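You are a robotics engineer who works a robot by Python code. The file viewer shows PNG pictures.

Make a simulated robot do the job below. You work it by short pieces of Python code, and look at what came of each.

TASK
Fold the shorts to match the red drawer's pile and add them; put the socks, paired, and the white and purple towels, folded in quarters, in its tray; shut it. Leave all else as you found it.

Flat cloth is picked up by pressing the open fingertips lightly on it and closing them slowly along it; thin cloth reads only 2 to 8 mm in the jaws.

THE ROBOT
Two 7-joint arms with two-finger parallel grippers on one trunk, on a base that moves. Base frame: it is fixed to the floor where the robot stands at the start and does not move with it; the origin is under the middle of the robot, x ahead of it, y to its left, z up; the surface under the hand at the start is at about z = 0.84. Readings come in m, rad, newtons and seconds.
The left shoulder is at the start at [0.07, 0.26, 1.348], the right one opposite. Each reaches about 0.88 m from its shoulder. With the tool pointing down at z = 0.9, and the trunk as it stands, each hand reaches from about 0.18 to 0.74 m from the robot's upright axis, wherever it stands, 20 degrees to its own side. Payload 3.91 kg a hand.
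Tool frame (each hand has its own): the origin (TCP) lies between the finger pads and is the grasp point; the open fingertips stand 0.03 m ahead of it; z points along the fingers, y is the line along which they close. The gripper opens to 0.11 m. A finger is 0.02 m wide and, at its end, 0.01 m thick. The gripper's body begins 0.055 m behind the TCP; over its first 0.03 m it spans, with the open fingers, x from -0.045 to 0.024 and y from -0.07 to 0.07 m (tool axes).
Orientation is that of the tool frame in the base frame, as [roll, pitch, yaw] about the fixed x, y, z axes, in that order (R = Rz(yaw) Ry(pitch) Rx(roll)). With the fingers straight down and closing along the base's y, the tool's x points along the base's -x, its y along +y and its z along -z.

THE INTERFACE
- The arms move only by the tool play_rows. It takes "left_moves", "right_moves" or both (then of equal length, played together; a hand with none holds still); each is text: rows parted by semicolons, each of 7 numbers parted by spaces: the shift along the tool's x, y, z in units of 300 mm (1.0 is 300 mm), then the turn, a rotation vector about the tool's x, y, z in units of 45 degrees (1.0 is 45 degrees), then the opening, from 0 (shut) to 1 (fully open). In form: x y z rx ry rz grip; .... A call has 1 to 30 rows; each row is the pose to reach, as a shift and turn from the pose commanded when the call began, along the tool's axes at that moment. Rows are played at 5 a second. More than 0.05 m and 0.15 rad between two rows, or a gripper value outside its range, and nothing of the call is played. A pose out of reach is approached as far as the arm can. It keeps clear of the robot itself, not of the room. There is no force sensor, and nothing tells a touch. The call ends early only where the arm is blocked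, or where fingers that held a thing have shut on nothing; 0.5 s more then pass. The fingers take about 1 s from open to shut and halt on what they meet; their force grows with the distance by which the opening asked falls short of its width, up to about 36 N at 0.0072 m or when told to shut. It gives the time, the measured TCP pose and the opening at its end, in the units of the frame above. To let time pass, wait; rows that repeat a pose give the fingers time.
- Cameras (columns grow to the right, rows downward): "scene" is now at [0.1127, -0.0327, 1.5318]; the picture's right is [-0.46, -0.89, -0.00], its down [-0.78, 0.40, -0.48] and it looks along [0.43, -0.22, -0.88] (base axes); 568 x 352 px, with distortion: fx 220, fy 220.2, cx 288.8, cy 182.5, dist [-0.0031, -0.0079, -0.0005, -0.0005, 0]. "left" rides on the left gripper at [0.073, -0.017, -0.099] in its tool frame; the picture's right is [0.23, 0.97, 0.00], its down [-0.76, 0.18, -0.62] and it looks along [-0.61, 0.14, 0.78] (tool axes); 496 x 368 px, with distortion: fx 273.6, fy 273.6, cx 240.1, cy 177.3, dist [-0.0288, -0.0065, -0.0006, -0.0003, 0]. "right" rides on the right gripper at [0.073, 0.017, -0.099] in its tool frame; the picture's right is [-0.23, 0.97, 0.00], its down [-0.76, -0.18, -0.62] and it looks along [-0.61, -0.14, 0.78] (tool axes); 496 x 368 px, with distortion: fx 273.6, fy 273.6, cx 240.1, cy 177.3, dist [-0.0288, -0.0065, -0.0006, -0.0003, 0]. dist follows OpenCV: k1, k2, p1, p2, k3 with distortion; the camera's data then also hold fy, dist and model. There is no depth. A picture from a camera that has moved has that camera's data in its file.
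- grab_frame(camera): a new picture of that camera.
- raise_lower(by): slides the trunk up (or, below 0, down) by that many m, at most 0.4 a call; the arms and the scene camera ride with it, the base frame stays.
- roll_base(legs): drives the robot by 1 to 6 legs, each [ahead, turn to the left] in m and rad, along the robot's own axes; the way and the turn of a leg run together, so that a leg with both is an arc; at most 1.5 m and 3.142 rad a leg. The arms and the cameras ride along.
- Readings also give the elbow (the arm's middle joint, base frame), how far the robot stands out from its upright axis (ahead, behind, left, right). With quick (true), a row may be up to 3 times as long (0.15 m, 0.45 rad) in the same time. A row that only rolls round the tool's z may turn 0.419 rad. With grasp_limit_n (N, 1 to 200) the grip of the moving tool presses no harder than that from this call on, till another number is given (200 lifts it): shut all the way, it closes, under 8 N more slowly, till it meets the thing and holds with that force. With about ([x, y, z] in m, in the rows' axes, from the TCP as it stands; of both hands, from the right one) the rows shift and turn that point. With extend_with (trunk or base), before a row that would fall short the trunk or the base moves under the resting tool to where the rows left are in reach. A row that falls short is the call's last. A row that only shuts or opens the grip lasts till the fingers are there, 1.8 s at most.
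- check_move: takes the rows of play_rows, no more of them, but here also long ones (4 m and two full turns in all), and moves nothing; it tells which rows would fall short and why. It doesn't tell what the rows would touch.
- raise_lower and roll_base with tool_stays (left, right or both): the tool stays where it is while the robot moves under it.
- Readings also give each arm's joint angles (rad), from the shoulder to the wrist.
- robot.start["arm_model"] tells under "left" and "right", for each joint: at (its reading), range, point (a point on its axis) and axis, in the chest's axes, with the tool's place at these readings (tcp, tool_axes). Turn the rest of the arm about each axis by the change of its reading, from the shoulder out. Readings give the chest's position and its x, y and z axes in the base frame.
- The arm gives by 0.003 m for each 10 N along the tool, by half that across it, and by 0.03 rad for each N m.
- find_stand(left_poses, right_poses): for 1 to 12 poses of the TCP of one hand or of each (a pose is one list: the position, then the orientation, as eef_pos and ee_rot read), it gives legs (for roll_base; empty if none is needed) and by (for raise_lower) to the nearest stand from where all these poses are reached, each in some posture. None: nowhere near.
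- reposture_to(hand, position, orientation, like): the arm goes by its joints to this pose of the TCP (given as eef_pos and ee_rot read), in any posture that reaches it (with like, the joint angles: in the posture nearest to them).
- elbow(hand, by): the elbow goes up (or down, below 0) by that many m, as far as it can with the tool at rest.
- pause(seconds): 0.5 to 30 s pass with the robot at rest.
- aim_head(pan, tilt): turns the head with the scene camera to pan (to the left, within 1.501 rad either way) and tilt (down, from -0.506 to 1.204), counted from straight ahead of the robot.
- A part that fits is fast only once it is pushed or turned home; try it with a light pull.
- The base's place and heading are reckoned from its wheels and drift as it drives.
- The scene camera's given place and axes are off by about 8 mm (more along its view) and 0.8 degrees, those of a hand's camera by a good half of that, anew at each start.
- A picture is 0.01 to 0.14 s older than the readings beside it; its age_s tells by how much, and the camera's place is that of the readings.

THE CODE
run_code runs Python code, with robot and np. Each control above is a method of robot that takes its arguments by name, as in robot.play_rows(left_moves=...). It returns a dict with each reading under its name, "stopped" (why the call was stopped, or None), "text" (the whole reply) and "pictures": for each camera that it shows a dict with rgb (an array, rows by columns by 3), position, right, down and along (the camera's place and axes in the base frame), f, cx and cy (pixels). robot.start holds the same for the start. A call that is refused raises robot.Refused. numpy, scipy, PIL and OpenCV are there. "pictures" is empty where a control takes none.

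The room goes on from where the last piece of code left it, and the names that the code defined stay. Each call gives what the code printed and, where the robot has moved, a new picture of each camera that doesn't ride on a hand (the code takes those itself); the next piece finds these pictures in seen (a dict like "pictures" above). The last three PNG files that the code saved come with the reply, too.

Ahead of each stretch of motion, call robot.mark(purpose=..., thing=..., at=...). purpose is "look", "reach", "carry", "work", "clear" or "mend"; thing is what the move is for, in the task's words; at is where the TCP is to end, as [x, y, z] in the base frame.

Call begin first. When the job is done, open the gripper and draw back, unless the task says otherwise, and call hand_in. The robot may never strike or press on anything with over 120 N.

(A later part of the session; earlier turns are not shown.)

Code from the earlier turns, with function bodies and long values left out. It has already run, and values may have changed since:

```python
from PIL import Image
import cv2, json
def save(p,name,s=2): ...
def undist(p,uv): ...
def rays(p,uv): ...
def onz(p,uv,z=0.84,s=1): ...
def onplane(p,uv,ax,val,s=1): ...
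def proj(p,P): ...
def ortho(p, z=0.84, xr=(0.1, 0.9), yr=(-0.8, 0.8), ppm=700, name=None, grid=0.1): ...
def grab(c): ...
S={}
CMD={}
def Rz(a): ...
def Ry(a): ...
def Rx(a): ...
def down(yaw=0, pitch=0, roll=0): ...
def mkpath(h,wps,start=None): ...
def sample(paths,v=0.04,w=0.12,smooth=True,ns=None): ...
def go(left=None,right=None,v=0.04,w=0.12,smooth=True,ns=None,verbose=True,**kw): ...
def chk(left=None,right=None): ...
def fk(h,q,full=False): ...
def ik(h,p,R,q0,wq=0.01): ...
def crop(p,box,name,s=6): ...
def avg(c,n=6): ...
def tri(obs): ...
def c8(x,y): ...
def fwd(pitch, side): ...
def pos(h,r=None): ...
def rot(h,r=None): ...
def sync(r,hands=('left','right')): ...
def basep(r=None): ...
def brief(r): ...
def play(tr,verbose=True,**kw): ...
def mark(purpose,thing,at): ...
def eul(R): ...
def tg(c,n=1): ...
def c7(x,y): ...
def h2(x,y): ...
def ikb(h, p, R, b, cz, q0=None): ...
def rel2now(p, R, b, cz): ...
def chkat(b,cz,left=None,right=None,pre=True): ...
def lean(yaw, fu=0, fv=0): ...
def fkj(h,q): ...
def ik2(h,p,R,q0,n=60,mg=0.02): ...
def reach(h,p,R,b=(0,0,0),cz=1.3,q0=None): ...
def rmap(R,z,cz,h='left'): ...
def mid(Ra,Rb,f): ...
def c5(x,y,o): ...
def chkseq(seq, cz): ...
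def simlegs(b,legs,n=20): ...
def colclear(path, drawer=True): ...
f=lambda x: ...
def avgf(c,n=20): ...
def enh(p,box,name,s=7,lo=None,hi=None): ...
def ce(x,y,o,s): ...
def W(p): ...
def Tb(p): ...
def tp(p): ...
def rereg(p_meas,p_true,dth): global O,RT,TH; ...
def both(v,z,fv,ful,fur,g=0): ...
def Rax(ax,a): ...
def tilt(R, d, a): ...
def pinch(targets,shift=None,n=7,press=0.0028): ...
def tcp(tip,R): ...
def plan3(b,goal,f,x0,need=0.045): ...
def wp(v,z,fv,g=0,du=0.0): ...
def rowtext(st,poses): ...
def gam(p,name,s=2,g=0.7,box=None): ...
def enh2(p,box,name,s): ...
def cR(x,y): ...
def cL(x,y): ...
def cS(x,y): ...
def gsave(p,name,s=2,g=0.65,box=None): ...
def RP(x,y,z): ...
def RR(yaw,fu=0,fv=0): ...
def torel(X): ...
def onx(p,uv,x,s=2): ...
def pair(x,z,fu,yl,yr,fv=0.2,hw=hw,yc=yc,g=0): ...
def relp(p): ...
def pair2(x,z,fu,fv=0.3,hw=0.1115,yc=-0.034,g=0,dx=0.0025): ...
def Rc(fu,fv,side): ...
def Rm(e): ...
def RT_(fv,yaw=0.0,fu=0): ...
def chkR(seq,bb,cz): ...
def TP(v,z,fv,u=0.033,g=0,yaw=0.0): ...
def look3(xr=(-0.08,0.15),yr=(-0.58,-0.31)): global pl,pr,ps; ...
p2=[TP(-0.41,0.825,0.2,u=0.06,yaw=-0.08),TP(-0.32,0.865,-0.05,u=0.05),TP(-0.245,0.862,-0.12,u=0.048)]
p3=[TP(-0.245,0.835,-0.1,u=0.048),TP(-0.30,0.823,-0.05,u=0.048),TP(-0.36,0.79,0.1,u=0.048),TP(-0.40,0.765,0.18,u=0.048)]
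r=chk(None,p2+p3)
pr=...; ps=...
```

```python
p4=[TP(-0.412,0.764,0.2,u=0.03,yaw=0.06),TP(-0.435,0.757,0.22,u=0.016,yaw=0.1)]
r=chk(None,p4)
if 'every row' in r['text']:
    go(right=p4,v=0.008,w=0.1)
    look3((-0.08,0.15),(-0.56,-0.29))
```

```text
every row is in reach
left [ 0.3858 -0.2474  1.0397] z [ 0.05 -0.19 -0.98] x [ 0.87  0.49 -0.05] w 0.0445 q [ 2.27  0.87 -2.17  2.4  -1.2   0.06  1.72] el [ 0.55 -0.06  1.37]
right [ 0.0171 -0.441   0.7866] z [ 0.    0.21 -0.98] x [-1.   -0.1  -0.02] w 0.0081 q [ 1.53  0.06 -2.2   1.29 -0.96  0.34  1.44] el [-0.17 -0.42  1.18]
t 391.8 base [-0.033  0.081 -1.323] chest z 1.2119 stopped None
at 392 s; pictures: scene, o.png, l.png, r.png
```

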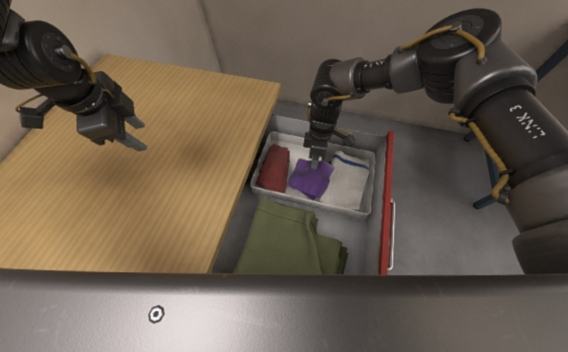

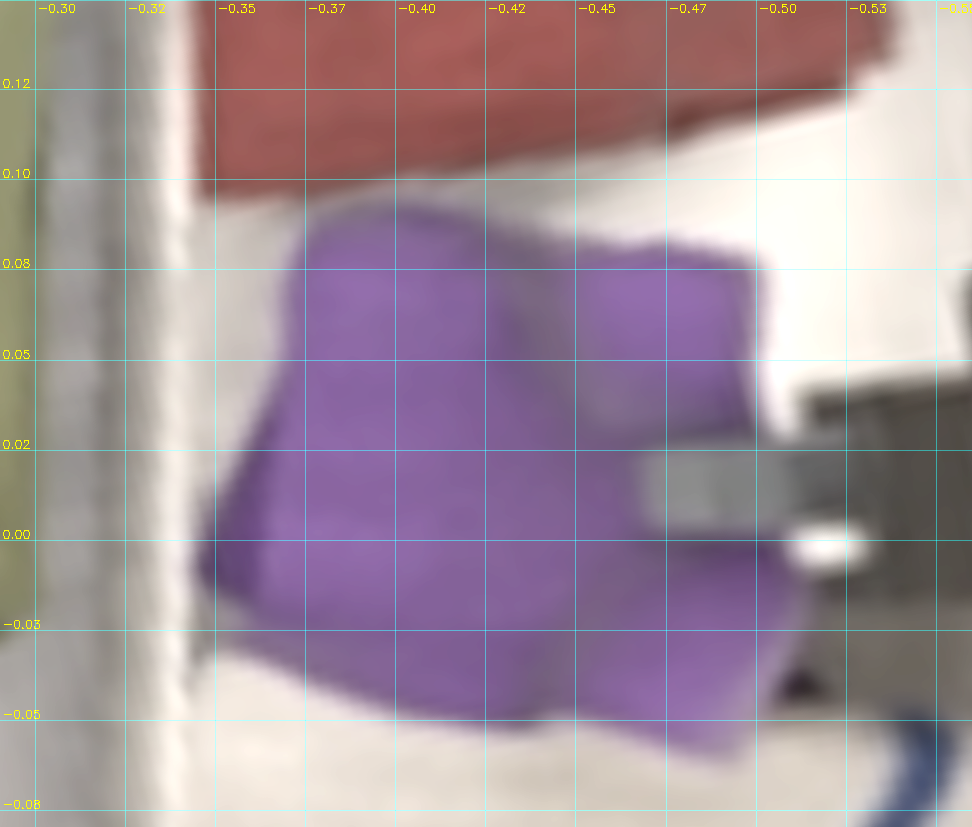

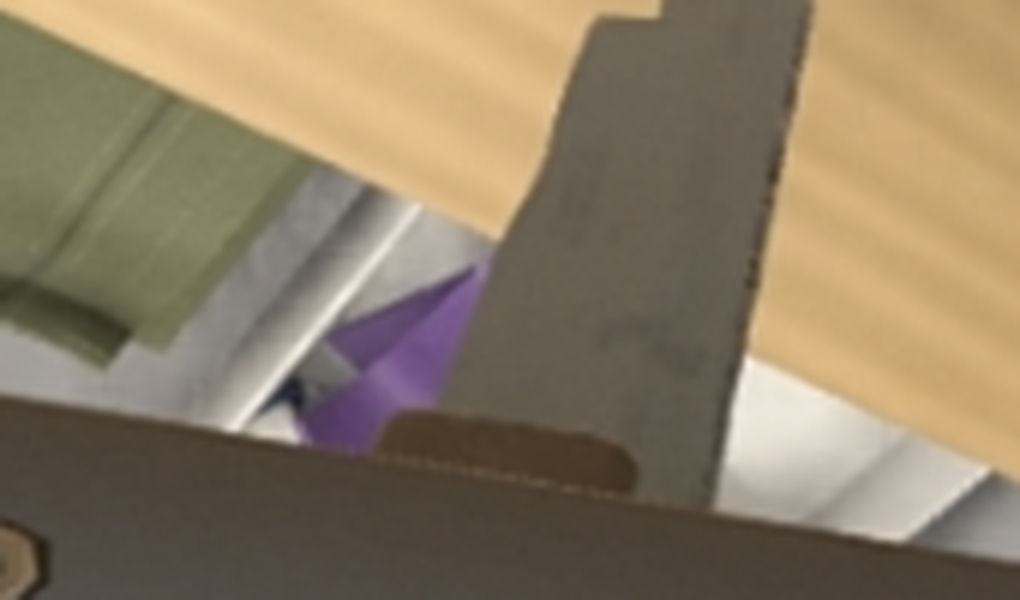

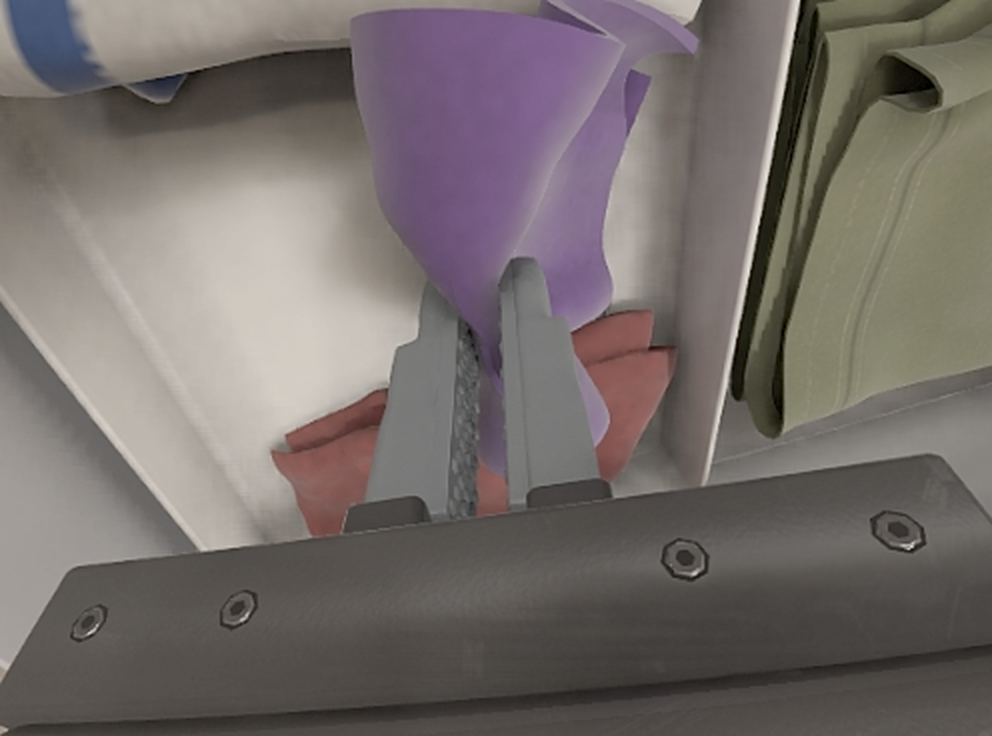

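```python
p5=[TP(-0.46,0.735,0.24,u=0.034,yaw=0.12),TP(-0.485,0.705,0.2,u=0.043,yaw=0.12),TP(-0.497,0.693,0.14,u=0.043,yaw=0.12)]
r=chk(None,p5)
if 'every row' in r['text']:
    mark('carry','purple towel',p5[-1][0])
    go(right=p5,v=[0.012,0.012,0.008],w=0.1)
    look3((-0.08,0.15),(-0.57,-0.30))
```

```text
every row is in reach
left [ 0.3857 -0.2473  1.0397] z [ 0.05 -0.19 -0.98] x [ 0.87  0.49 -0.05] w 0.0445 q [ 2.27  0.87 -2.17  2.4  -1.2   0.06  1.72] el [ 0.55 -0.06  1.37]
right [ 0.0435 -0.5002  0.723 ] z [-0.    0.14 -0.99] x [-0.99 -0.12 -0.02] w 0.0081 q [ 1.32 -0.15 -2.26  0.65 -1.    0.46  1.11] el [-0.1  -0.37  1.1 ]
t 394.4 base [-0.033  0.081 -1.323] chest z 1.2125 stopped None
at 394 s; pictures: scene, o.png, l.png, r.png
```

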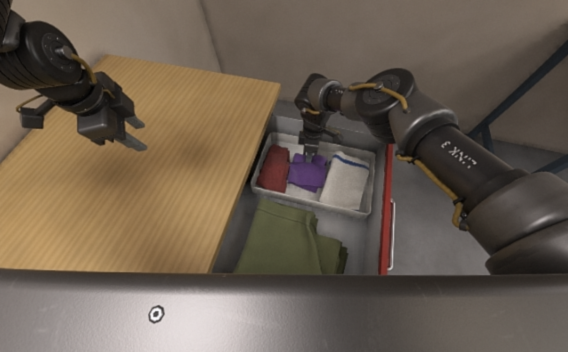

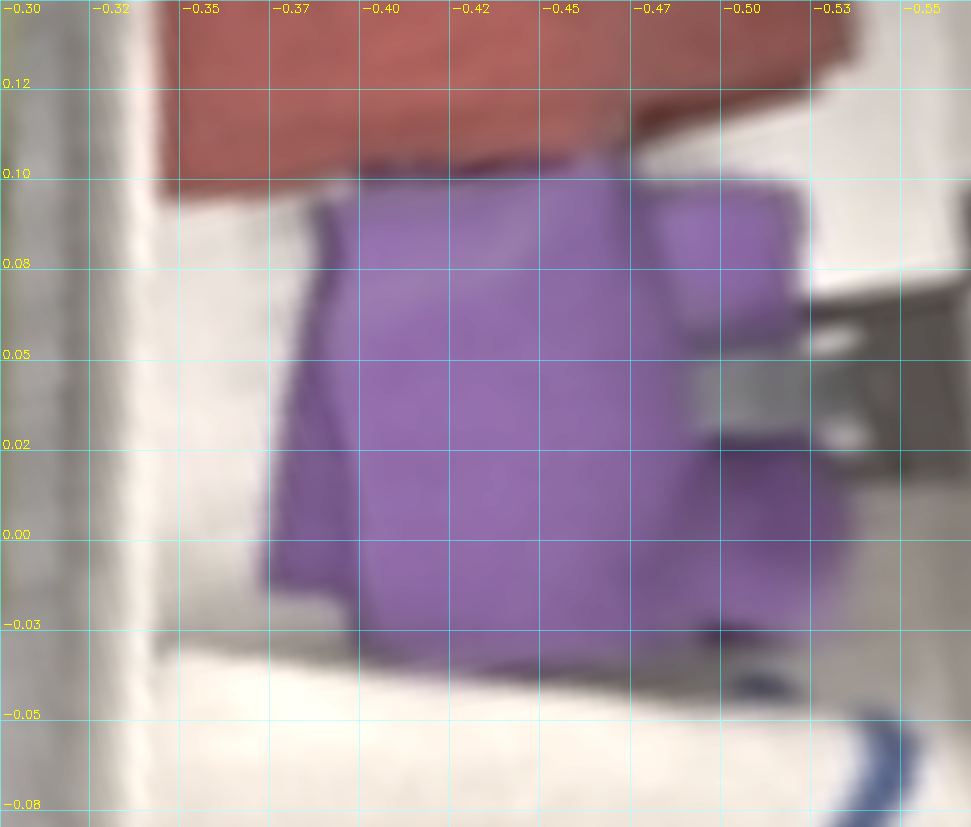

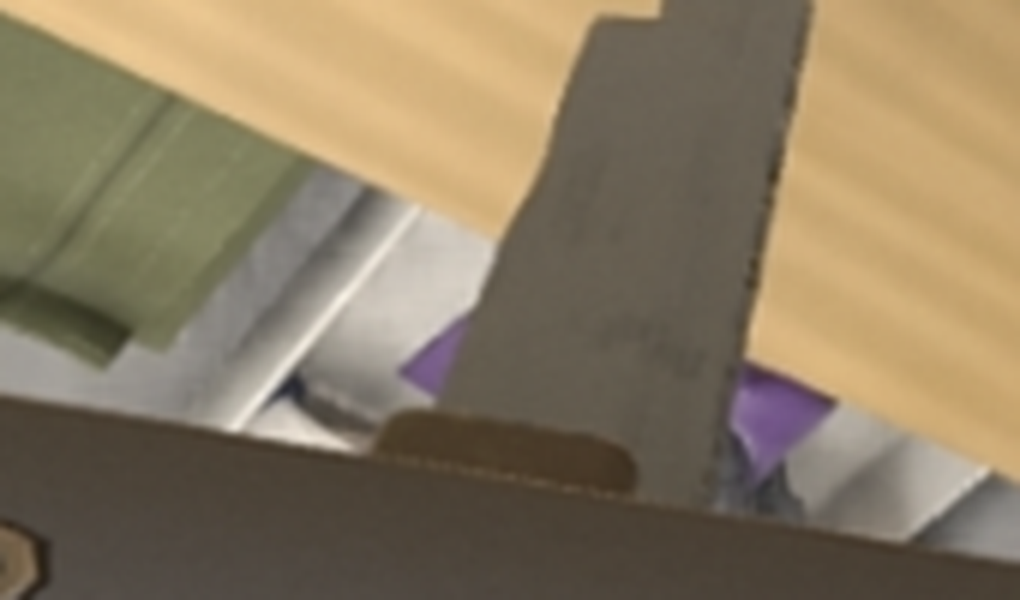

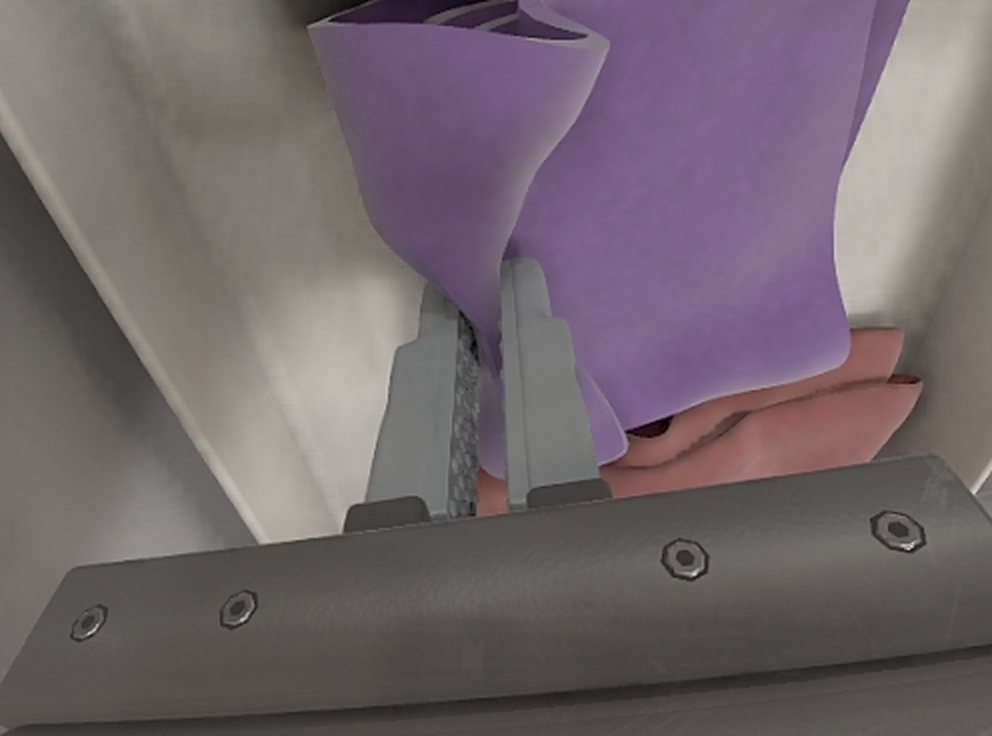

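```python
p6=[TP(-0.507,0.695,0.06,u=0.043,yaw=0.1,g=0.2),TP(-0.522,0.702,-0.08,u=0.043,yaw=0.08,g=0.28),TP(-0.527,0.74,-0.12,u=0.042,yaw=0.05,g=0.3),TP(-0.47,0.84,-0.05,u=0.0,yaw=0.0,g=0.45)]
r=chk(None,p6)
if 'every row' in r['text']:
    mark('clear','purple towel',p6[-1][0])
    go(right=p6,ns=[3,3,2,0],v=0.028,w=0.1)
    look3((-0.08,0.15),(-0.57,-0.30))
    gsave(ps,'l.png',s=8,box=(245,120,385,225))
```

```text
every row is in reach
left [ 0.3856 -0.247   1.0398] z [ 0.05 -0.19 -0.98] x [ 0.87  0.49 -0.05] w 0.0445 q [ 2.26  0.87 -2.17  2.4  -1.2   0.06  1.72] el [ 0.55 -0.06  1.37]
right [ 4.000e-04 -4.679e-01  8.712e-01] z [-0.   -0.05 -1.  ] x [-1.  0.  0.] w 0.0496 q [ 1.63  0.19 -1.97  1.56 -1.19  0.01  1.62] el [-0.22 -0.43  1.22]
t 397.5 base [-0.033  0.081 -1.323] chest z 1.2133 stopped None
at 397 s; pictures: scene, o.png, r.png, l.png
```

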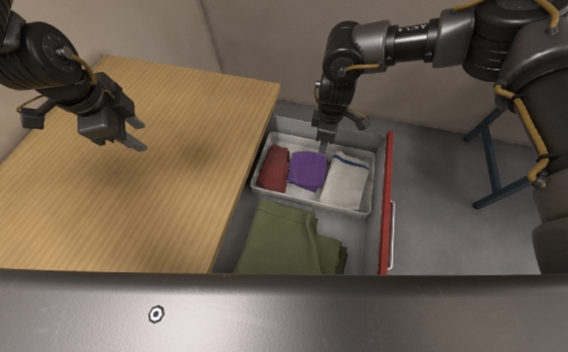

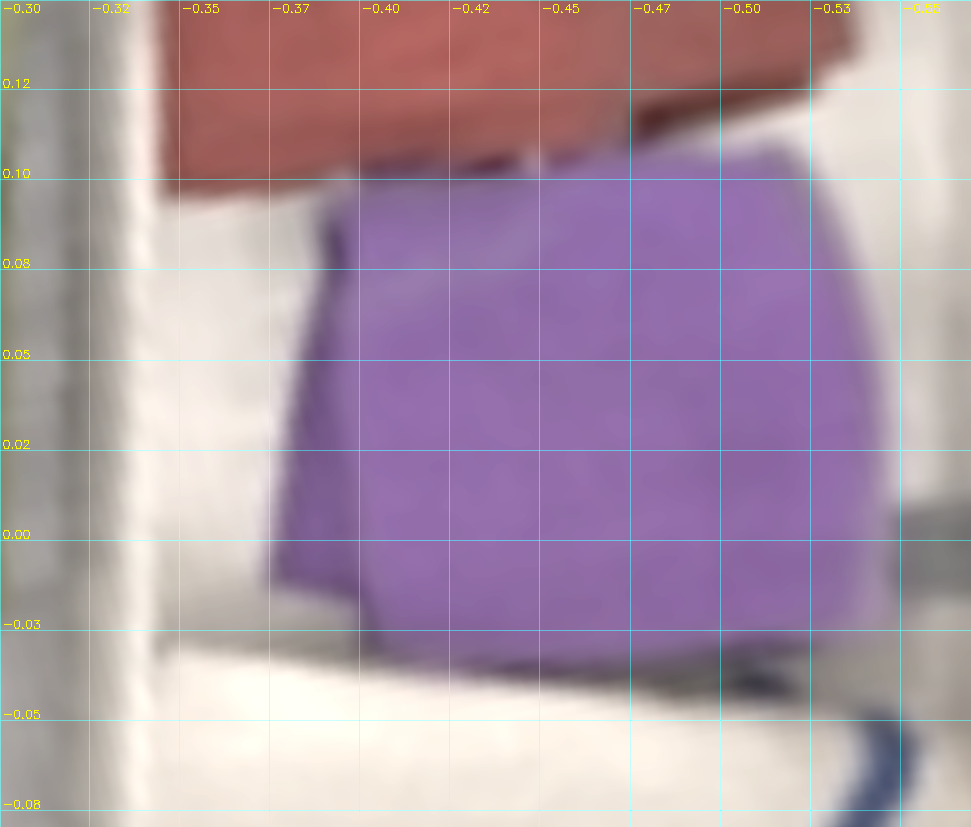

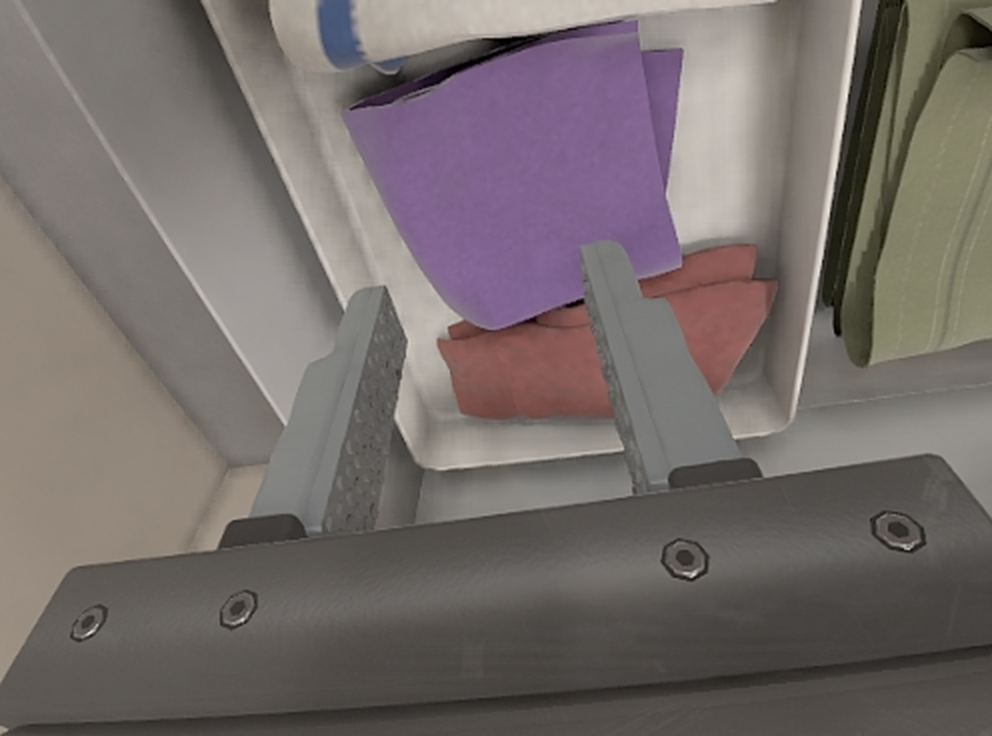

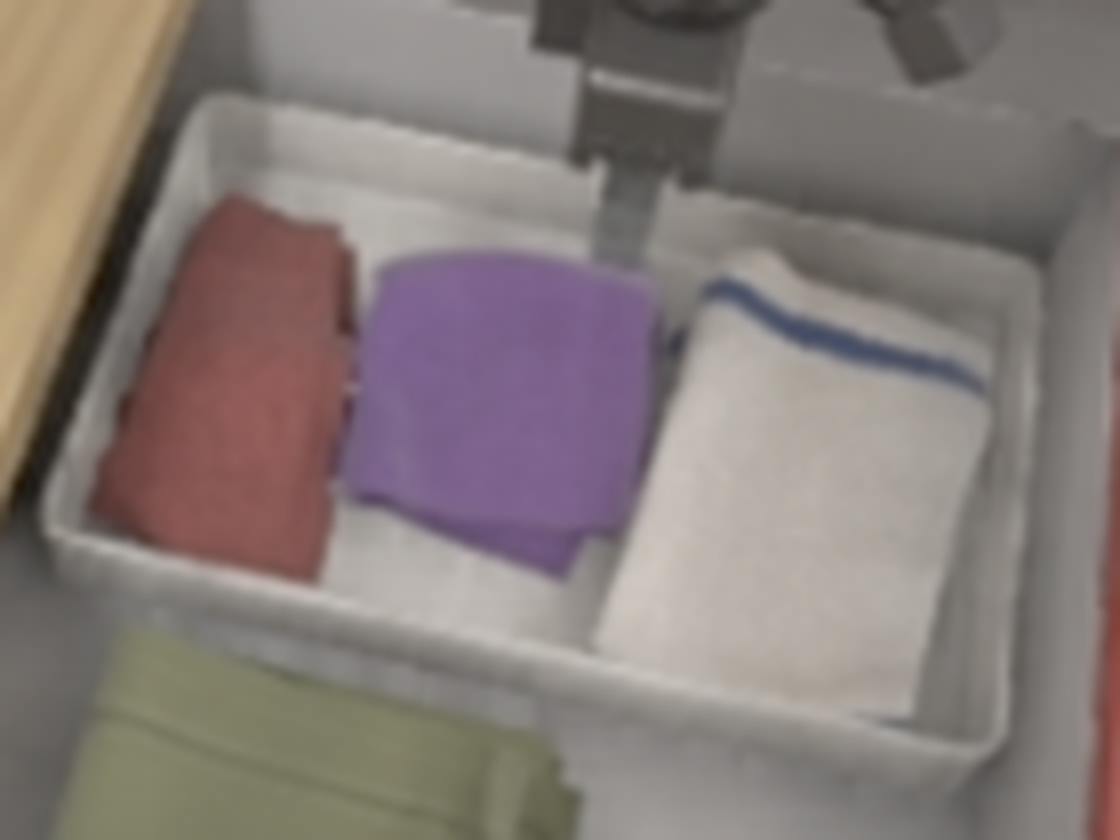

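```python
pr=tg('right',12)
o_=(245,120)
for nm,a_,c_ in [('low open',ce(566,579,o_,8),h2(683,49)),('top open',ce(620,533,o_,8),h2(638,30)),('top fold',ce(348,495,o_,8),h2(682,267)),('far open',ce(655,275,o_,8),h2(342,112)),('far fold',ce(378,268,o_,8),h2(490,330)),('white stripe',ce(705,292,o_,8),h2(345,66))]:
    X,e=tri([(ps,a_),(pr,c_)]);print(nm,X.round(3),e)
enh(pr,(125,0,360,110),'r.png',s=5,lo=10,hi=220)
ortho(pr,0.68,(-0.08,0.15),(-0.57,-0.30),3600,'o.png',0.025)
pl=tg('left',12);enh(pl,(110,160,245,230),'l.png',s=8,lo=30,hi=255)
```

```text
low open [-0.01  -0.377  0.676] [array([-0.7, -0.5]), array([ 0.9, -3.6])]
top open [-0.027 -0.398  0.69 ] [array([-1.2, -0.8]), array([ 1.3, -6.4])]
top fold [ 0.093 -0.383  0.701] [array([-0.7, -1. ]), array([ 1.8, -3.6])]
far open [-0.02  -0.541  0.687] [array([-0.6, -0.7]), array([ 0.9, -3.6])]
far fold [ 0.105 -0.493  0.716] [array([-0.3, -0.7]), array([ 1.3, -2.1])]
white stripe [-0.043 -0.527  0.703] [array([-0.9, -0.9]), array([ 0.8, -5.8])]
at 397 s; pictures: r.png, o.png, l.png
```

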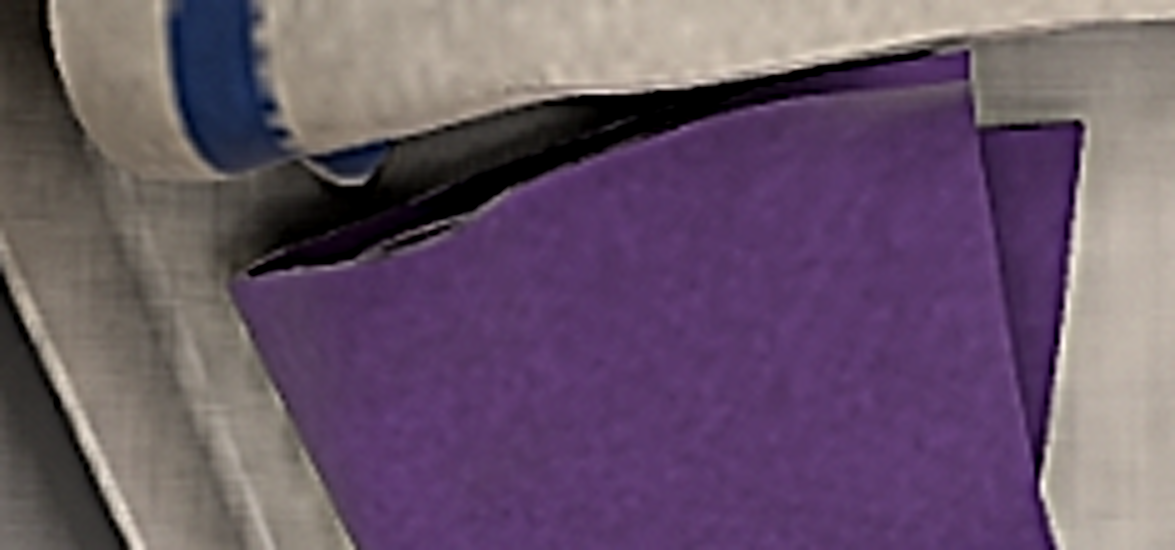

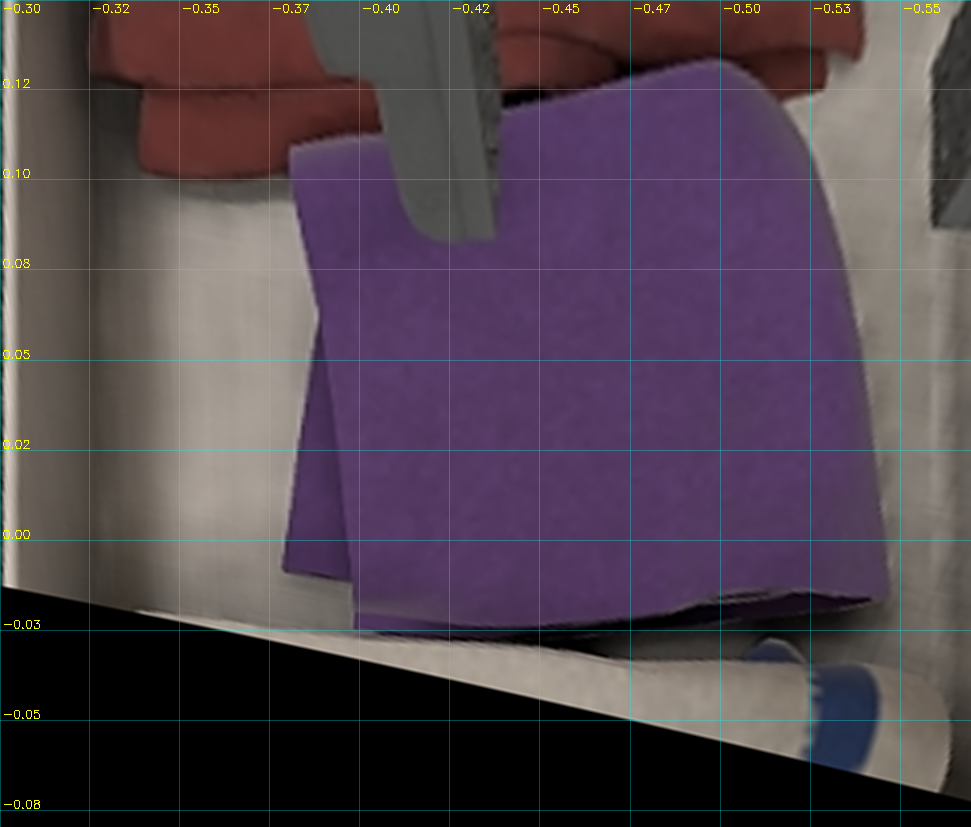

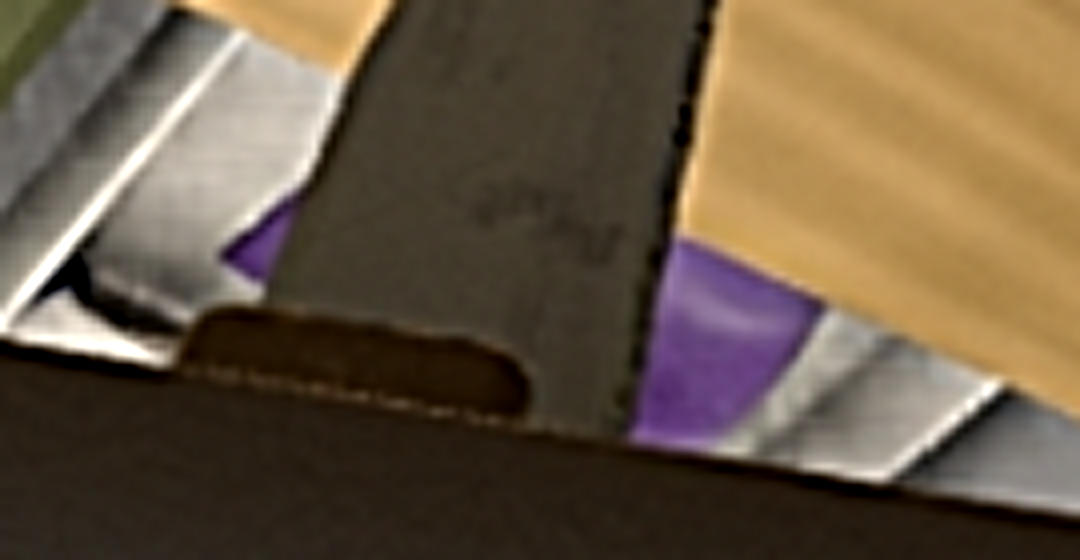

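```python
Rp=lean(0,0.9,0)
via=[((-0.145,-0.42,0.885),lean(0,0.0,0),0.45)]
push=[((-0.27,-0.36,0.885),lean(0,0.5,0),0.15),(tcp((-0.265,-0.30,0.80),Rp),Rp,0.0),(tcp((-0.24,-0.29,0.762),Rp),Rp,0.0),(tcp((-0.1,-0.29,0.762),Rp),Rp,0.0),(tcp((0.05,-0.29,0.762),Rp),Rp,0.0),(tcp((0.2,-0.29,0.762),Rp),Rp,0.0)]
r=chk(None,via+push)
```

```text
every row is in reach
at 397 s; pictures: scene
```

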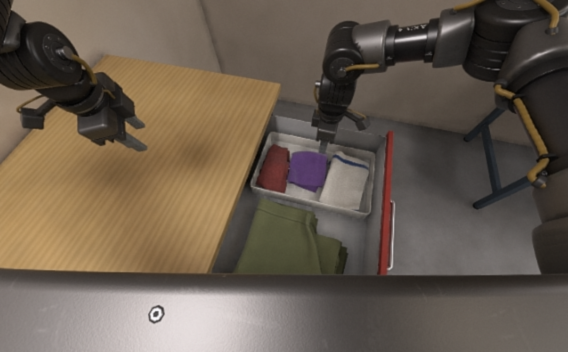

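```python
mark('reach','front of the red drawer',push[2][0])
go(right=via,v=0.035)
ps=tg('scene',12);pr=tg('right',12)
gsave(pr,'r.png',g=0.9)
enh(pr,(120,10,400,190),'r2.png',s=4,lo=20,hi=225)
gsave(ps,'s.png',s=6,box=(215,115,405,280),g=0.8)
```

```text
left [ 0.3863 -0.2476  1.0393] z [ 0.05 -0.19 -0.98] x [ 0.87  0.49 -0.05] w 0.0445 q [ 2.26  0.87 -2.17  2.4  -1.2   0.05  1.72] el [ 0.55 -0.07  1.37]
right [-0.1436 -0.4188  0.8859] z [-0.   -0.01 -1.  ] x [-1.  0.  0.] w 0.0496 q [ 1.69  0.57 -2.    2.02 -1.2  -0.07  1.66] el [-0.36 -0.42  1.24]
t 399.1 base [-0.033  0.081 -1.323] chest z 1.2144 stopped None
at 399 s; pictures: scene, r.png, r2.png, s.png
```

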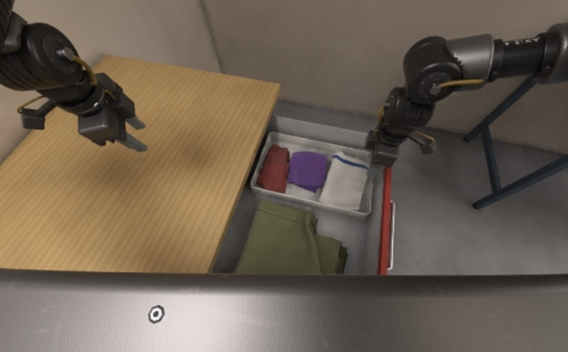

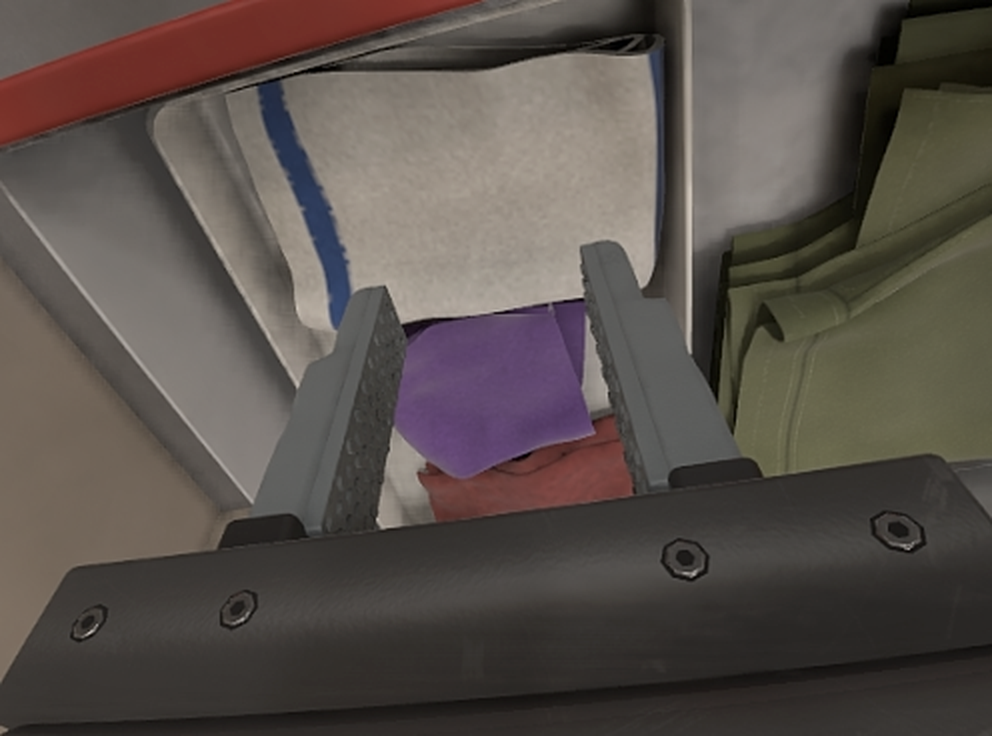

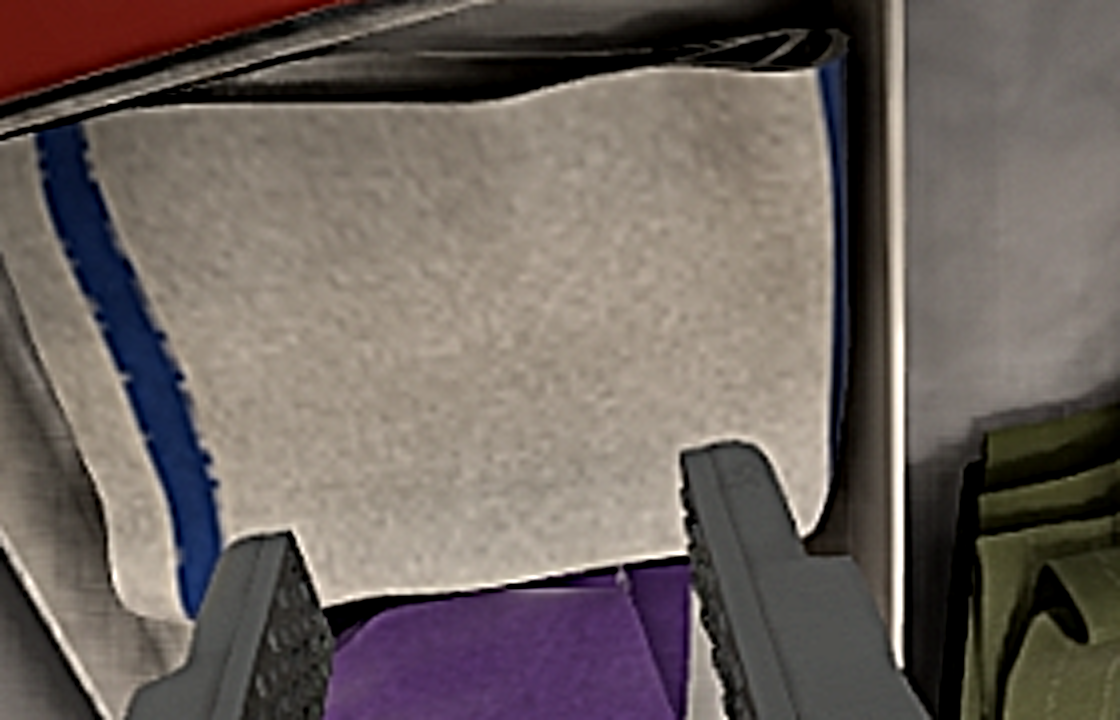

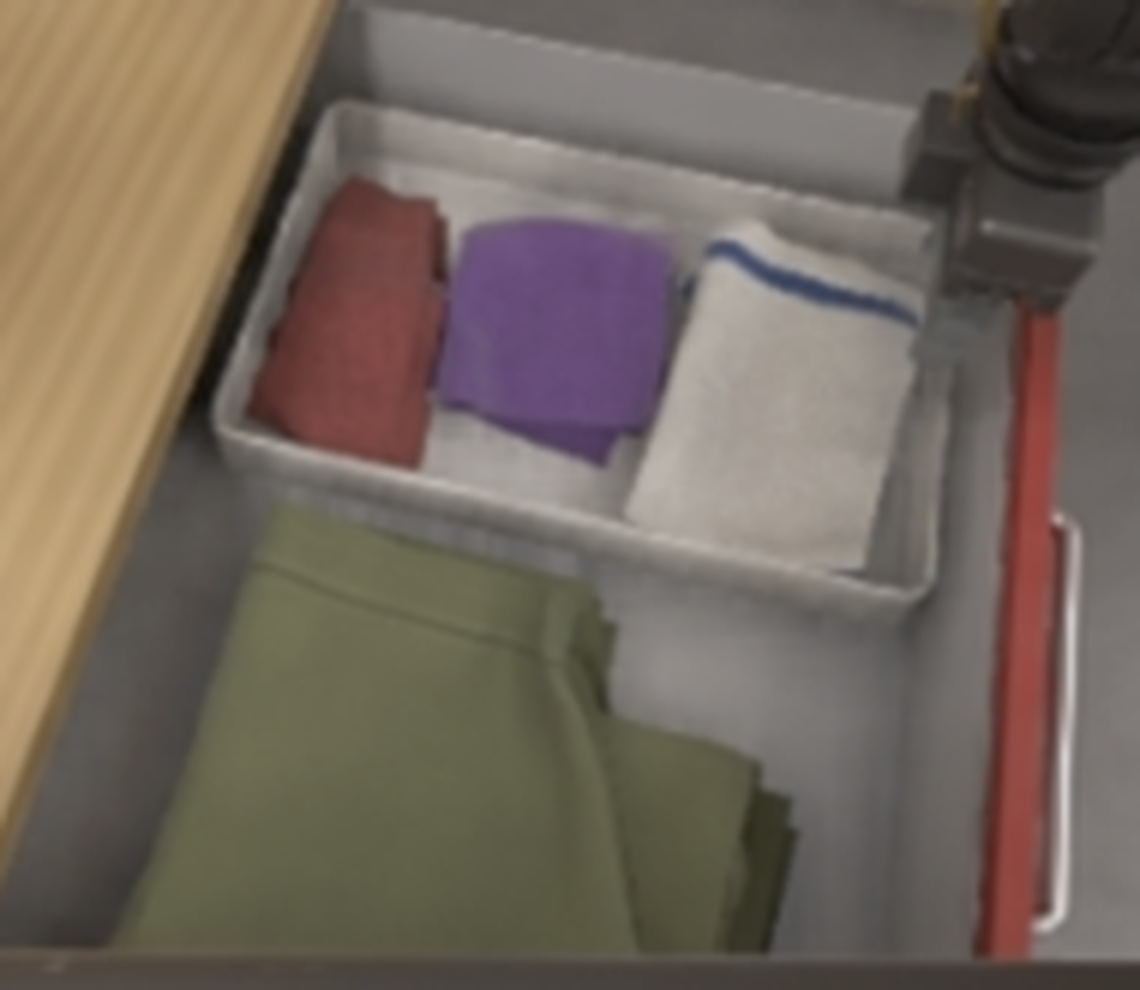

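```python
pr=tg('right',30)
a=pr['rgb'][5:75,95:345].astype(np.float32)
g=cv2.resize(a,None,fx=5,fy=5,interpolation=cv2.INTER_CUBIC)
Image.fromarray((255*np.clip(g/130,0,1)**0.6).astype(np.uint8)).save('r.png')
ortho(pr,0.69,(-0.22,0.02),(-0.60,-0.29),3400,'o.png',0.025)
im=np.array(Image.open('o.png')).astype(float);Image.fromarray((255*np.clip(im/190,0,1)**0.7).astype(np.uint8)).save('o.png')
```

```text
at 399 s; pictures: r.png, o.png
```

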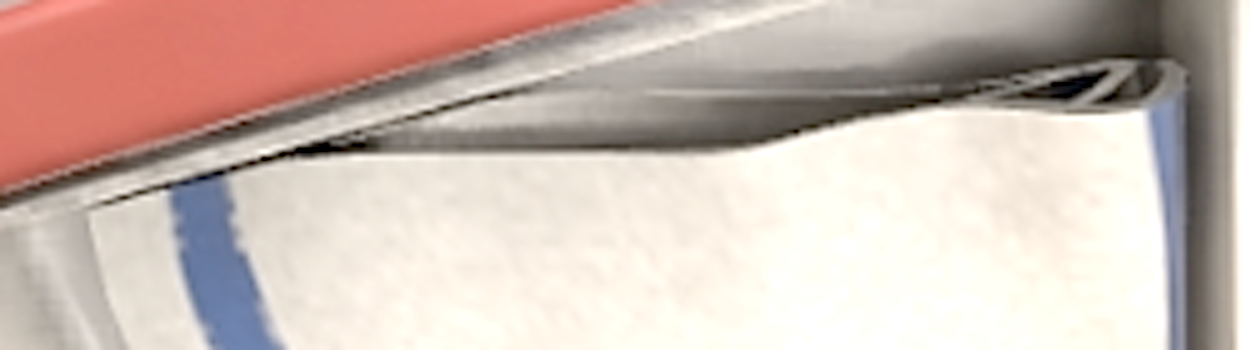

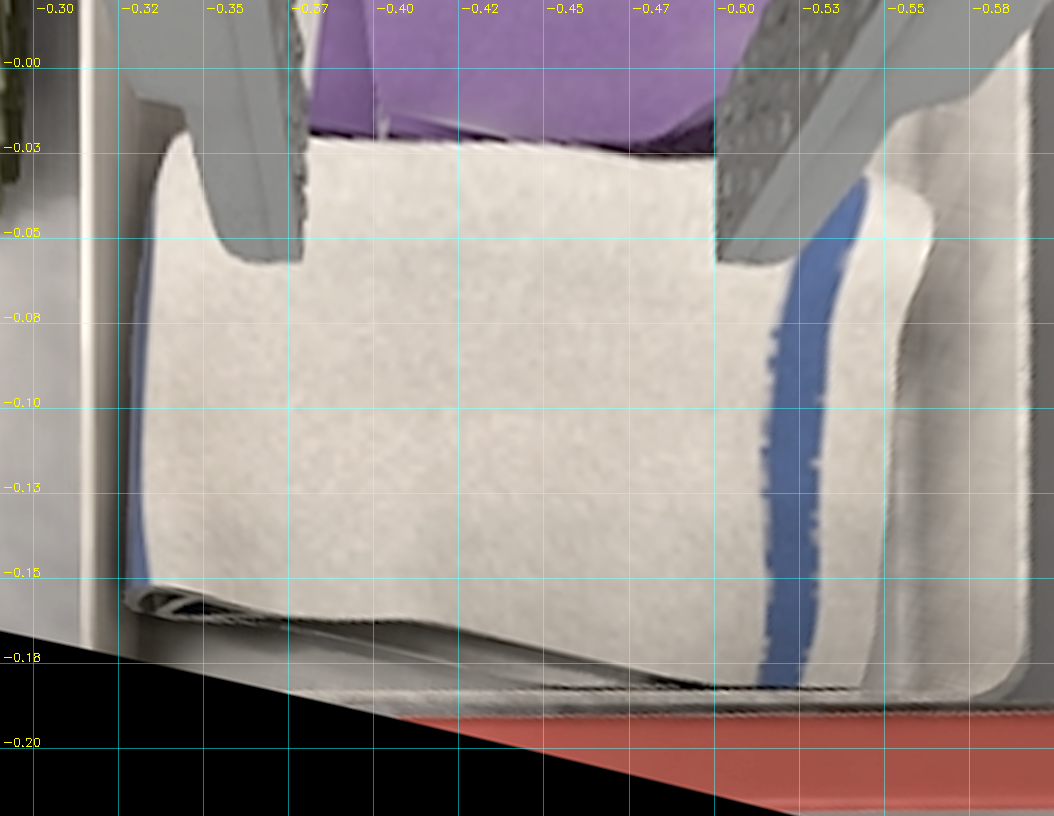

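```python
X,e=tri([(ps,ce(1055,312,(215,115),6)),(pr,h2(0,82))]) if False else (None,None)
print(onz(ps,[ce(1057,350,(215,115),6),ce(1030,930,(215,115),6),ce(1017,350,(215,115),6)],0.806,1).round(3), onz(pr,[(0,80),(230,0)],0.806,2).round(3))
appr=[((-0.275,-0.36,0.885),lean(0,0.45,0),0.15),(tcp((-0.268,-0.305,0.80),Rp),Rp,0.0),(tcp((-0.243,-0.29,0.763),Rp),Rp,0.0)]
mark('reach','front of the red drawer',appr[-1][0])
go(right=appr,v=[0.032,0.026,0.016],w=0.12)
ps=tg('scene',4);pr=tg('right',4)
gsave(pr,'r.png',g=0.9);gsave(ps,'s.png',g=0.8)
```

```text
[[-0.223 -0.435  0.806]
 [-0.225 -0.148  0.806]
 [-0.203 -0.43   0.806]] [[-0.217 -0.553  0.806]
 [-0.218 -0.473  0.806]]
left [ 0.3854 -0.2476  1.0398] z [ 0.05 -0.19 -0.98] x [ 0.87  0.49 -0.05] w 0.0445 q [ 2.26  0.87 -2.17  2.4  -1.2   0.06  1.72] el [ 0.55 -0.07  1.37]
right [-0.2662 -0.2887  0.7815] z [ 0.78 -0.   -0.62] x [-0.62  0.   -0.78] w 0.0 q [ 1.01  1.35 -2.1   2.03 -0.04  0.23  0.6 ] el [-0.6  -0.22  1.14]
t 401.9 base [-0.033  0.081 -1.323] chest z 1.2137 stopped None
at 402 s; pictures: scene, r.png, s.png
```

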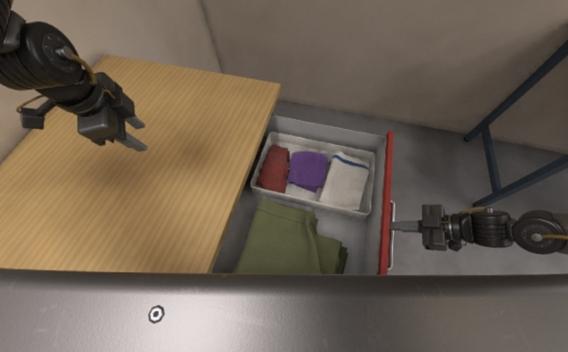

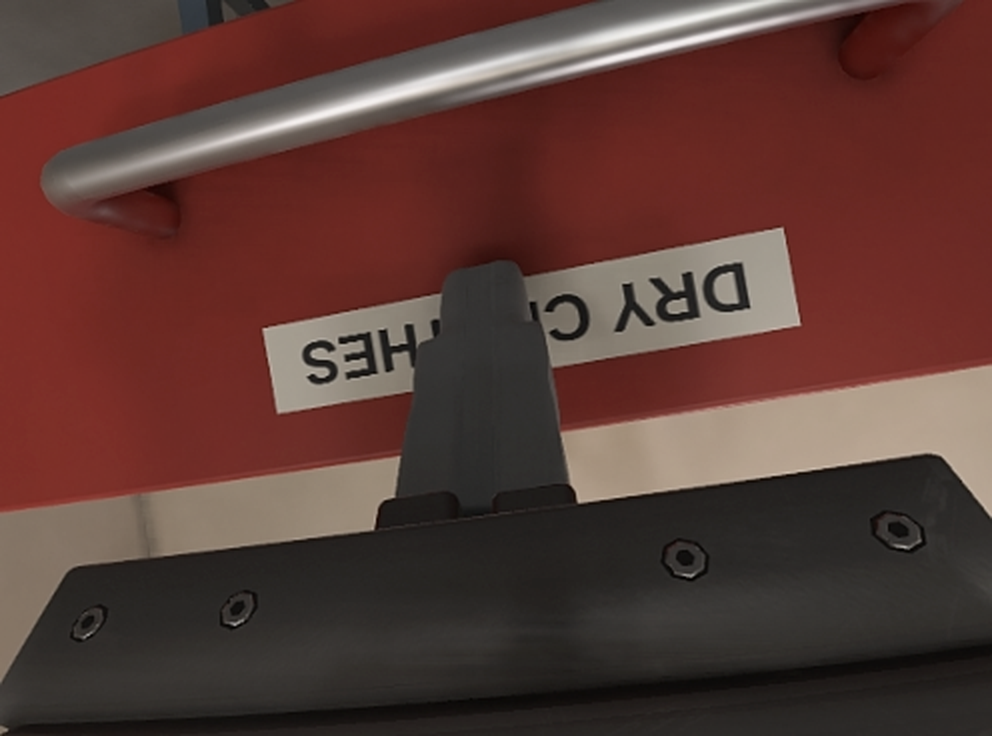

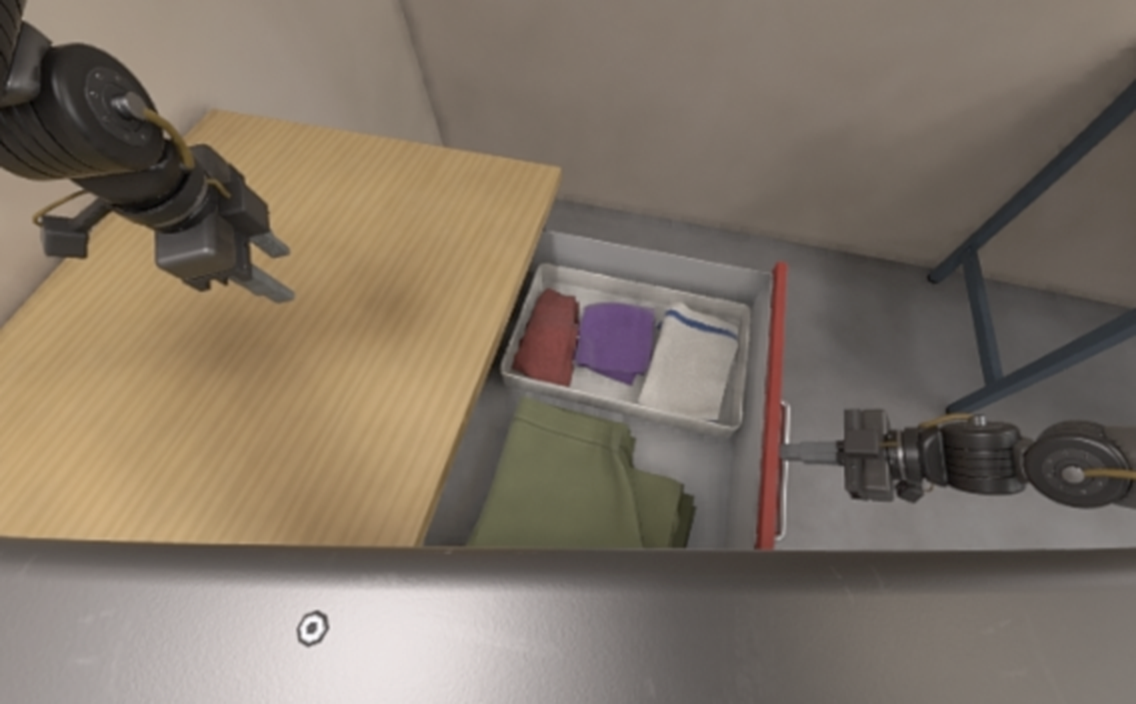

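```python
def PU(u_,z=0.763,g=0.0): return (tcp((u_,-0.29,z),Rp),Rp,g)
mark('work','red drawer: shut it',PU(0.192)[0])
go(right=[PU(-0.215),PU(-0.18),PU(0.125),PU(0.168)],v=[0.01,0.016,0.025,0.012])
print('lag',CMD['right'][0]-pos('right',S['r']))
ps=tg('scene',8);pr=tg('right',4)
gsave(pr,'r.png',g=0.9);gsave(ps,'s.png',g=0.8,s=5,box=(170,70,370,280))
ortho(ps,0.806,(0.05,0.3),(-0.7,-0.05),1500,'o.png',0.05)
```

```text
left [ 0.3857 -0.2473  1.0398] z [ 0.05 -0.19 -0.98] x [ 0.87  0.49 -0.05] w 0.0445 q [ 2.26  0.87 -2.17  2.4  -1.2   0.06  1.72] el [ 0.55 -0.06  1.37]
right [ 0.1438 -0.2887  0.7816] z [ 0.78 -0.   -0.62] x [-0.62  0.   -0.78] w 0.0 q [ 1.03  0.32 -1.89  1.83 -0.16 -0.48  1.13] el [-0.28 -0.37  1.02]
t 406.9 base [-0.033  0.081 -1.323] chest z 1.213 stopped None
lag [ 6.69432536e-04 -1.34161803e-03  4.82990481e-05]
at 407 s; pictures: scene, r.png, s.png, o.png
```

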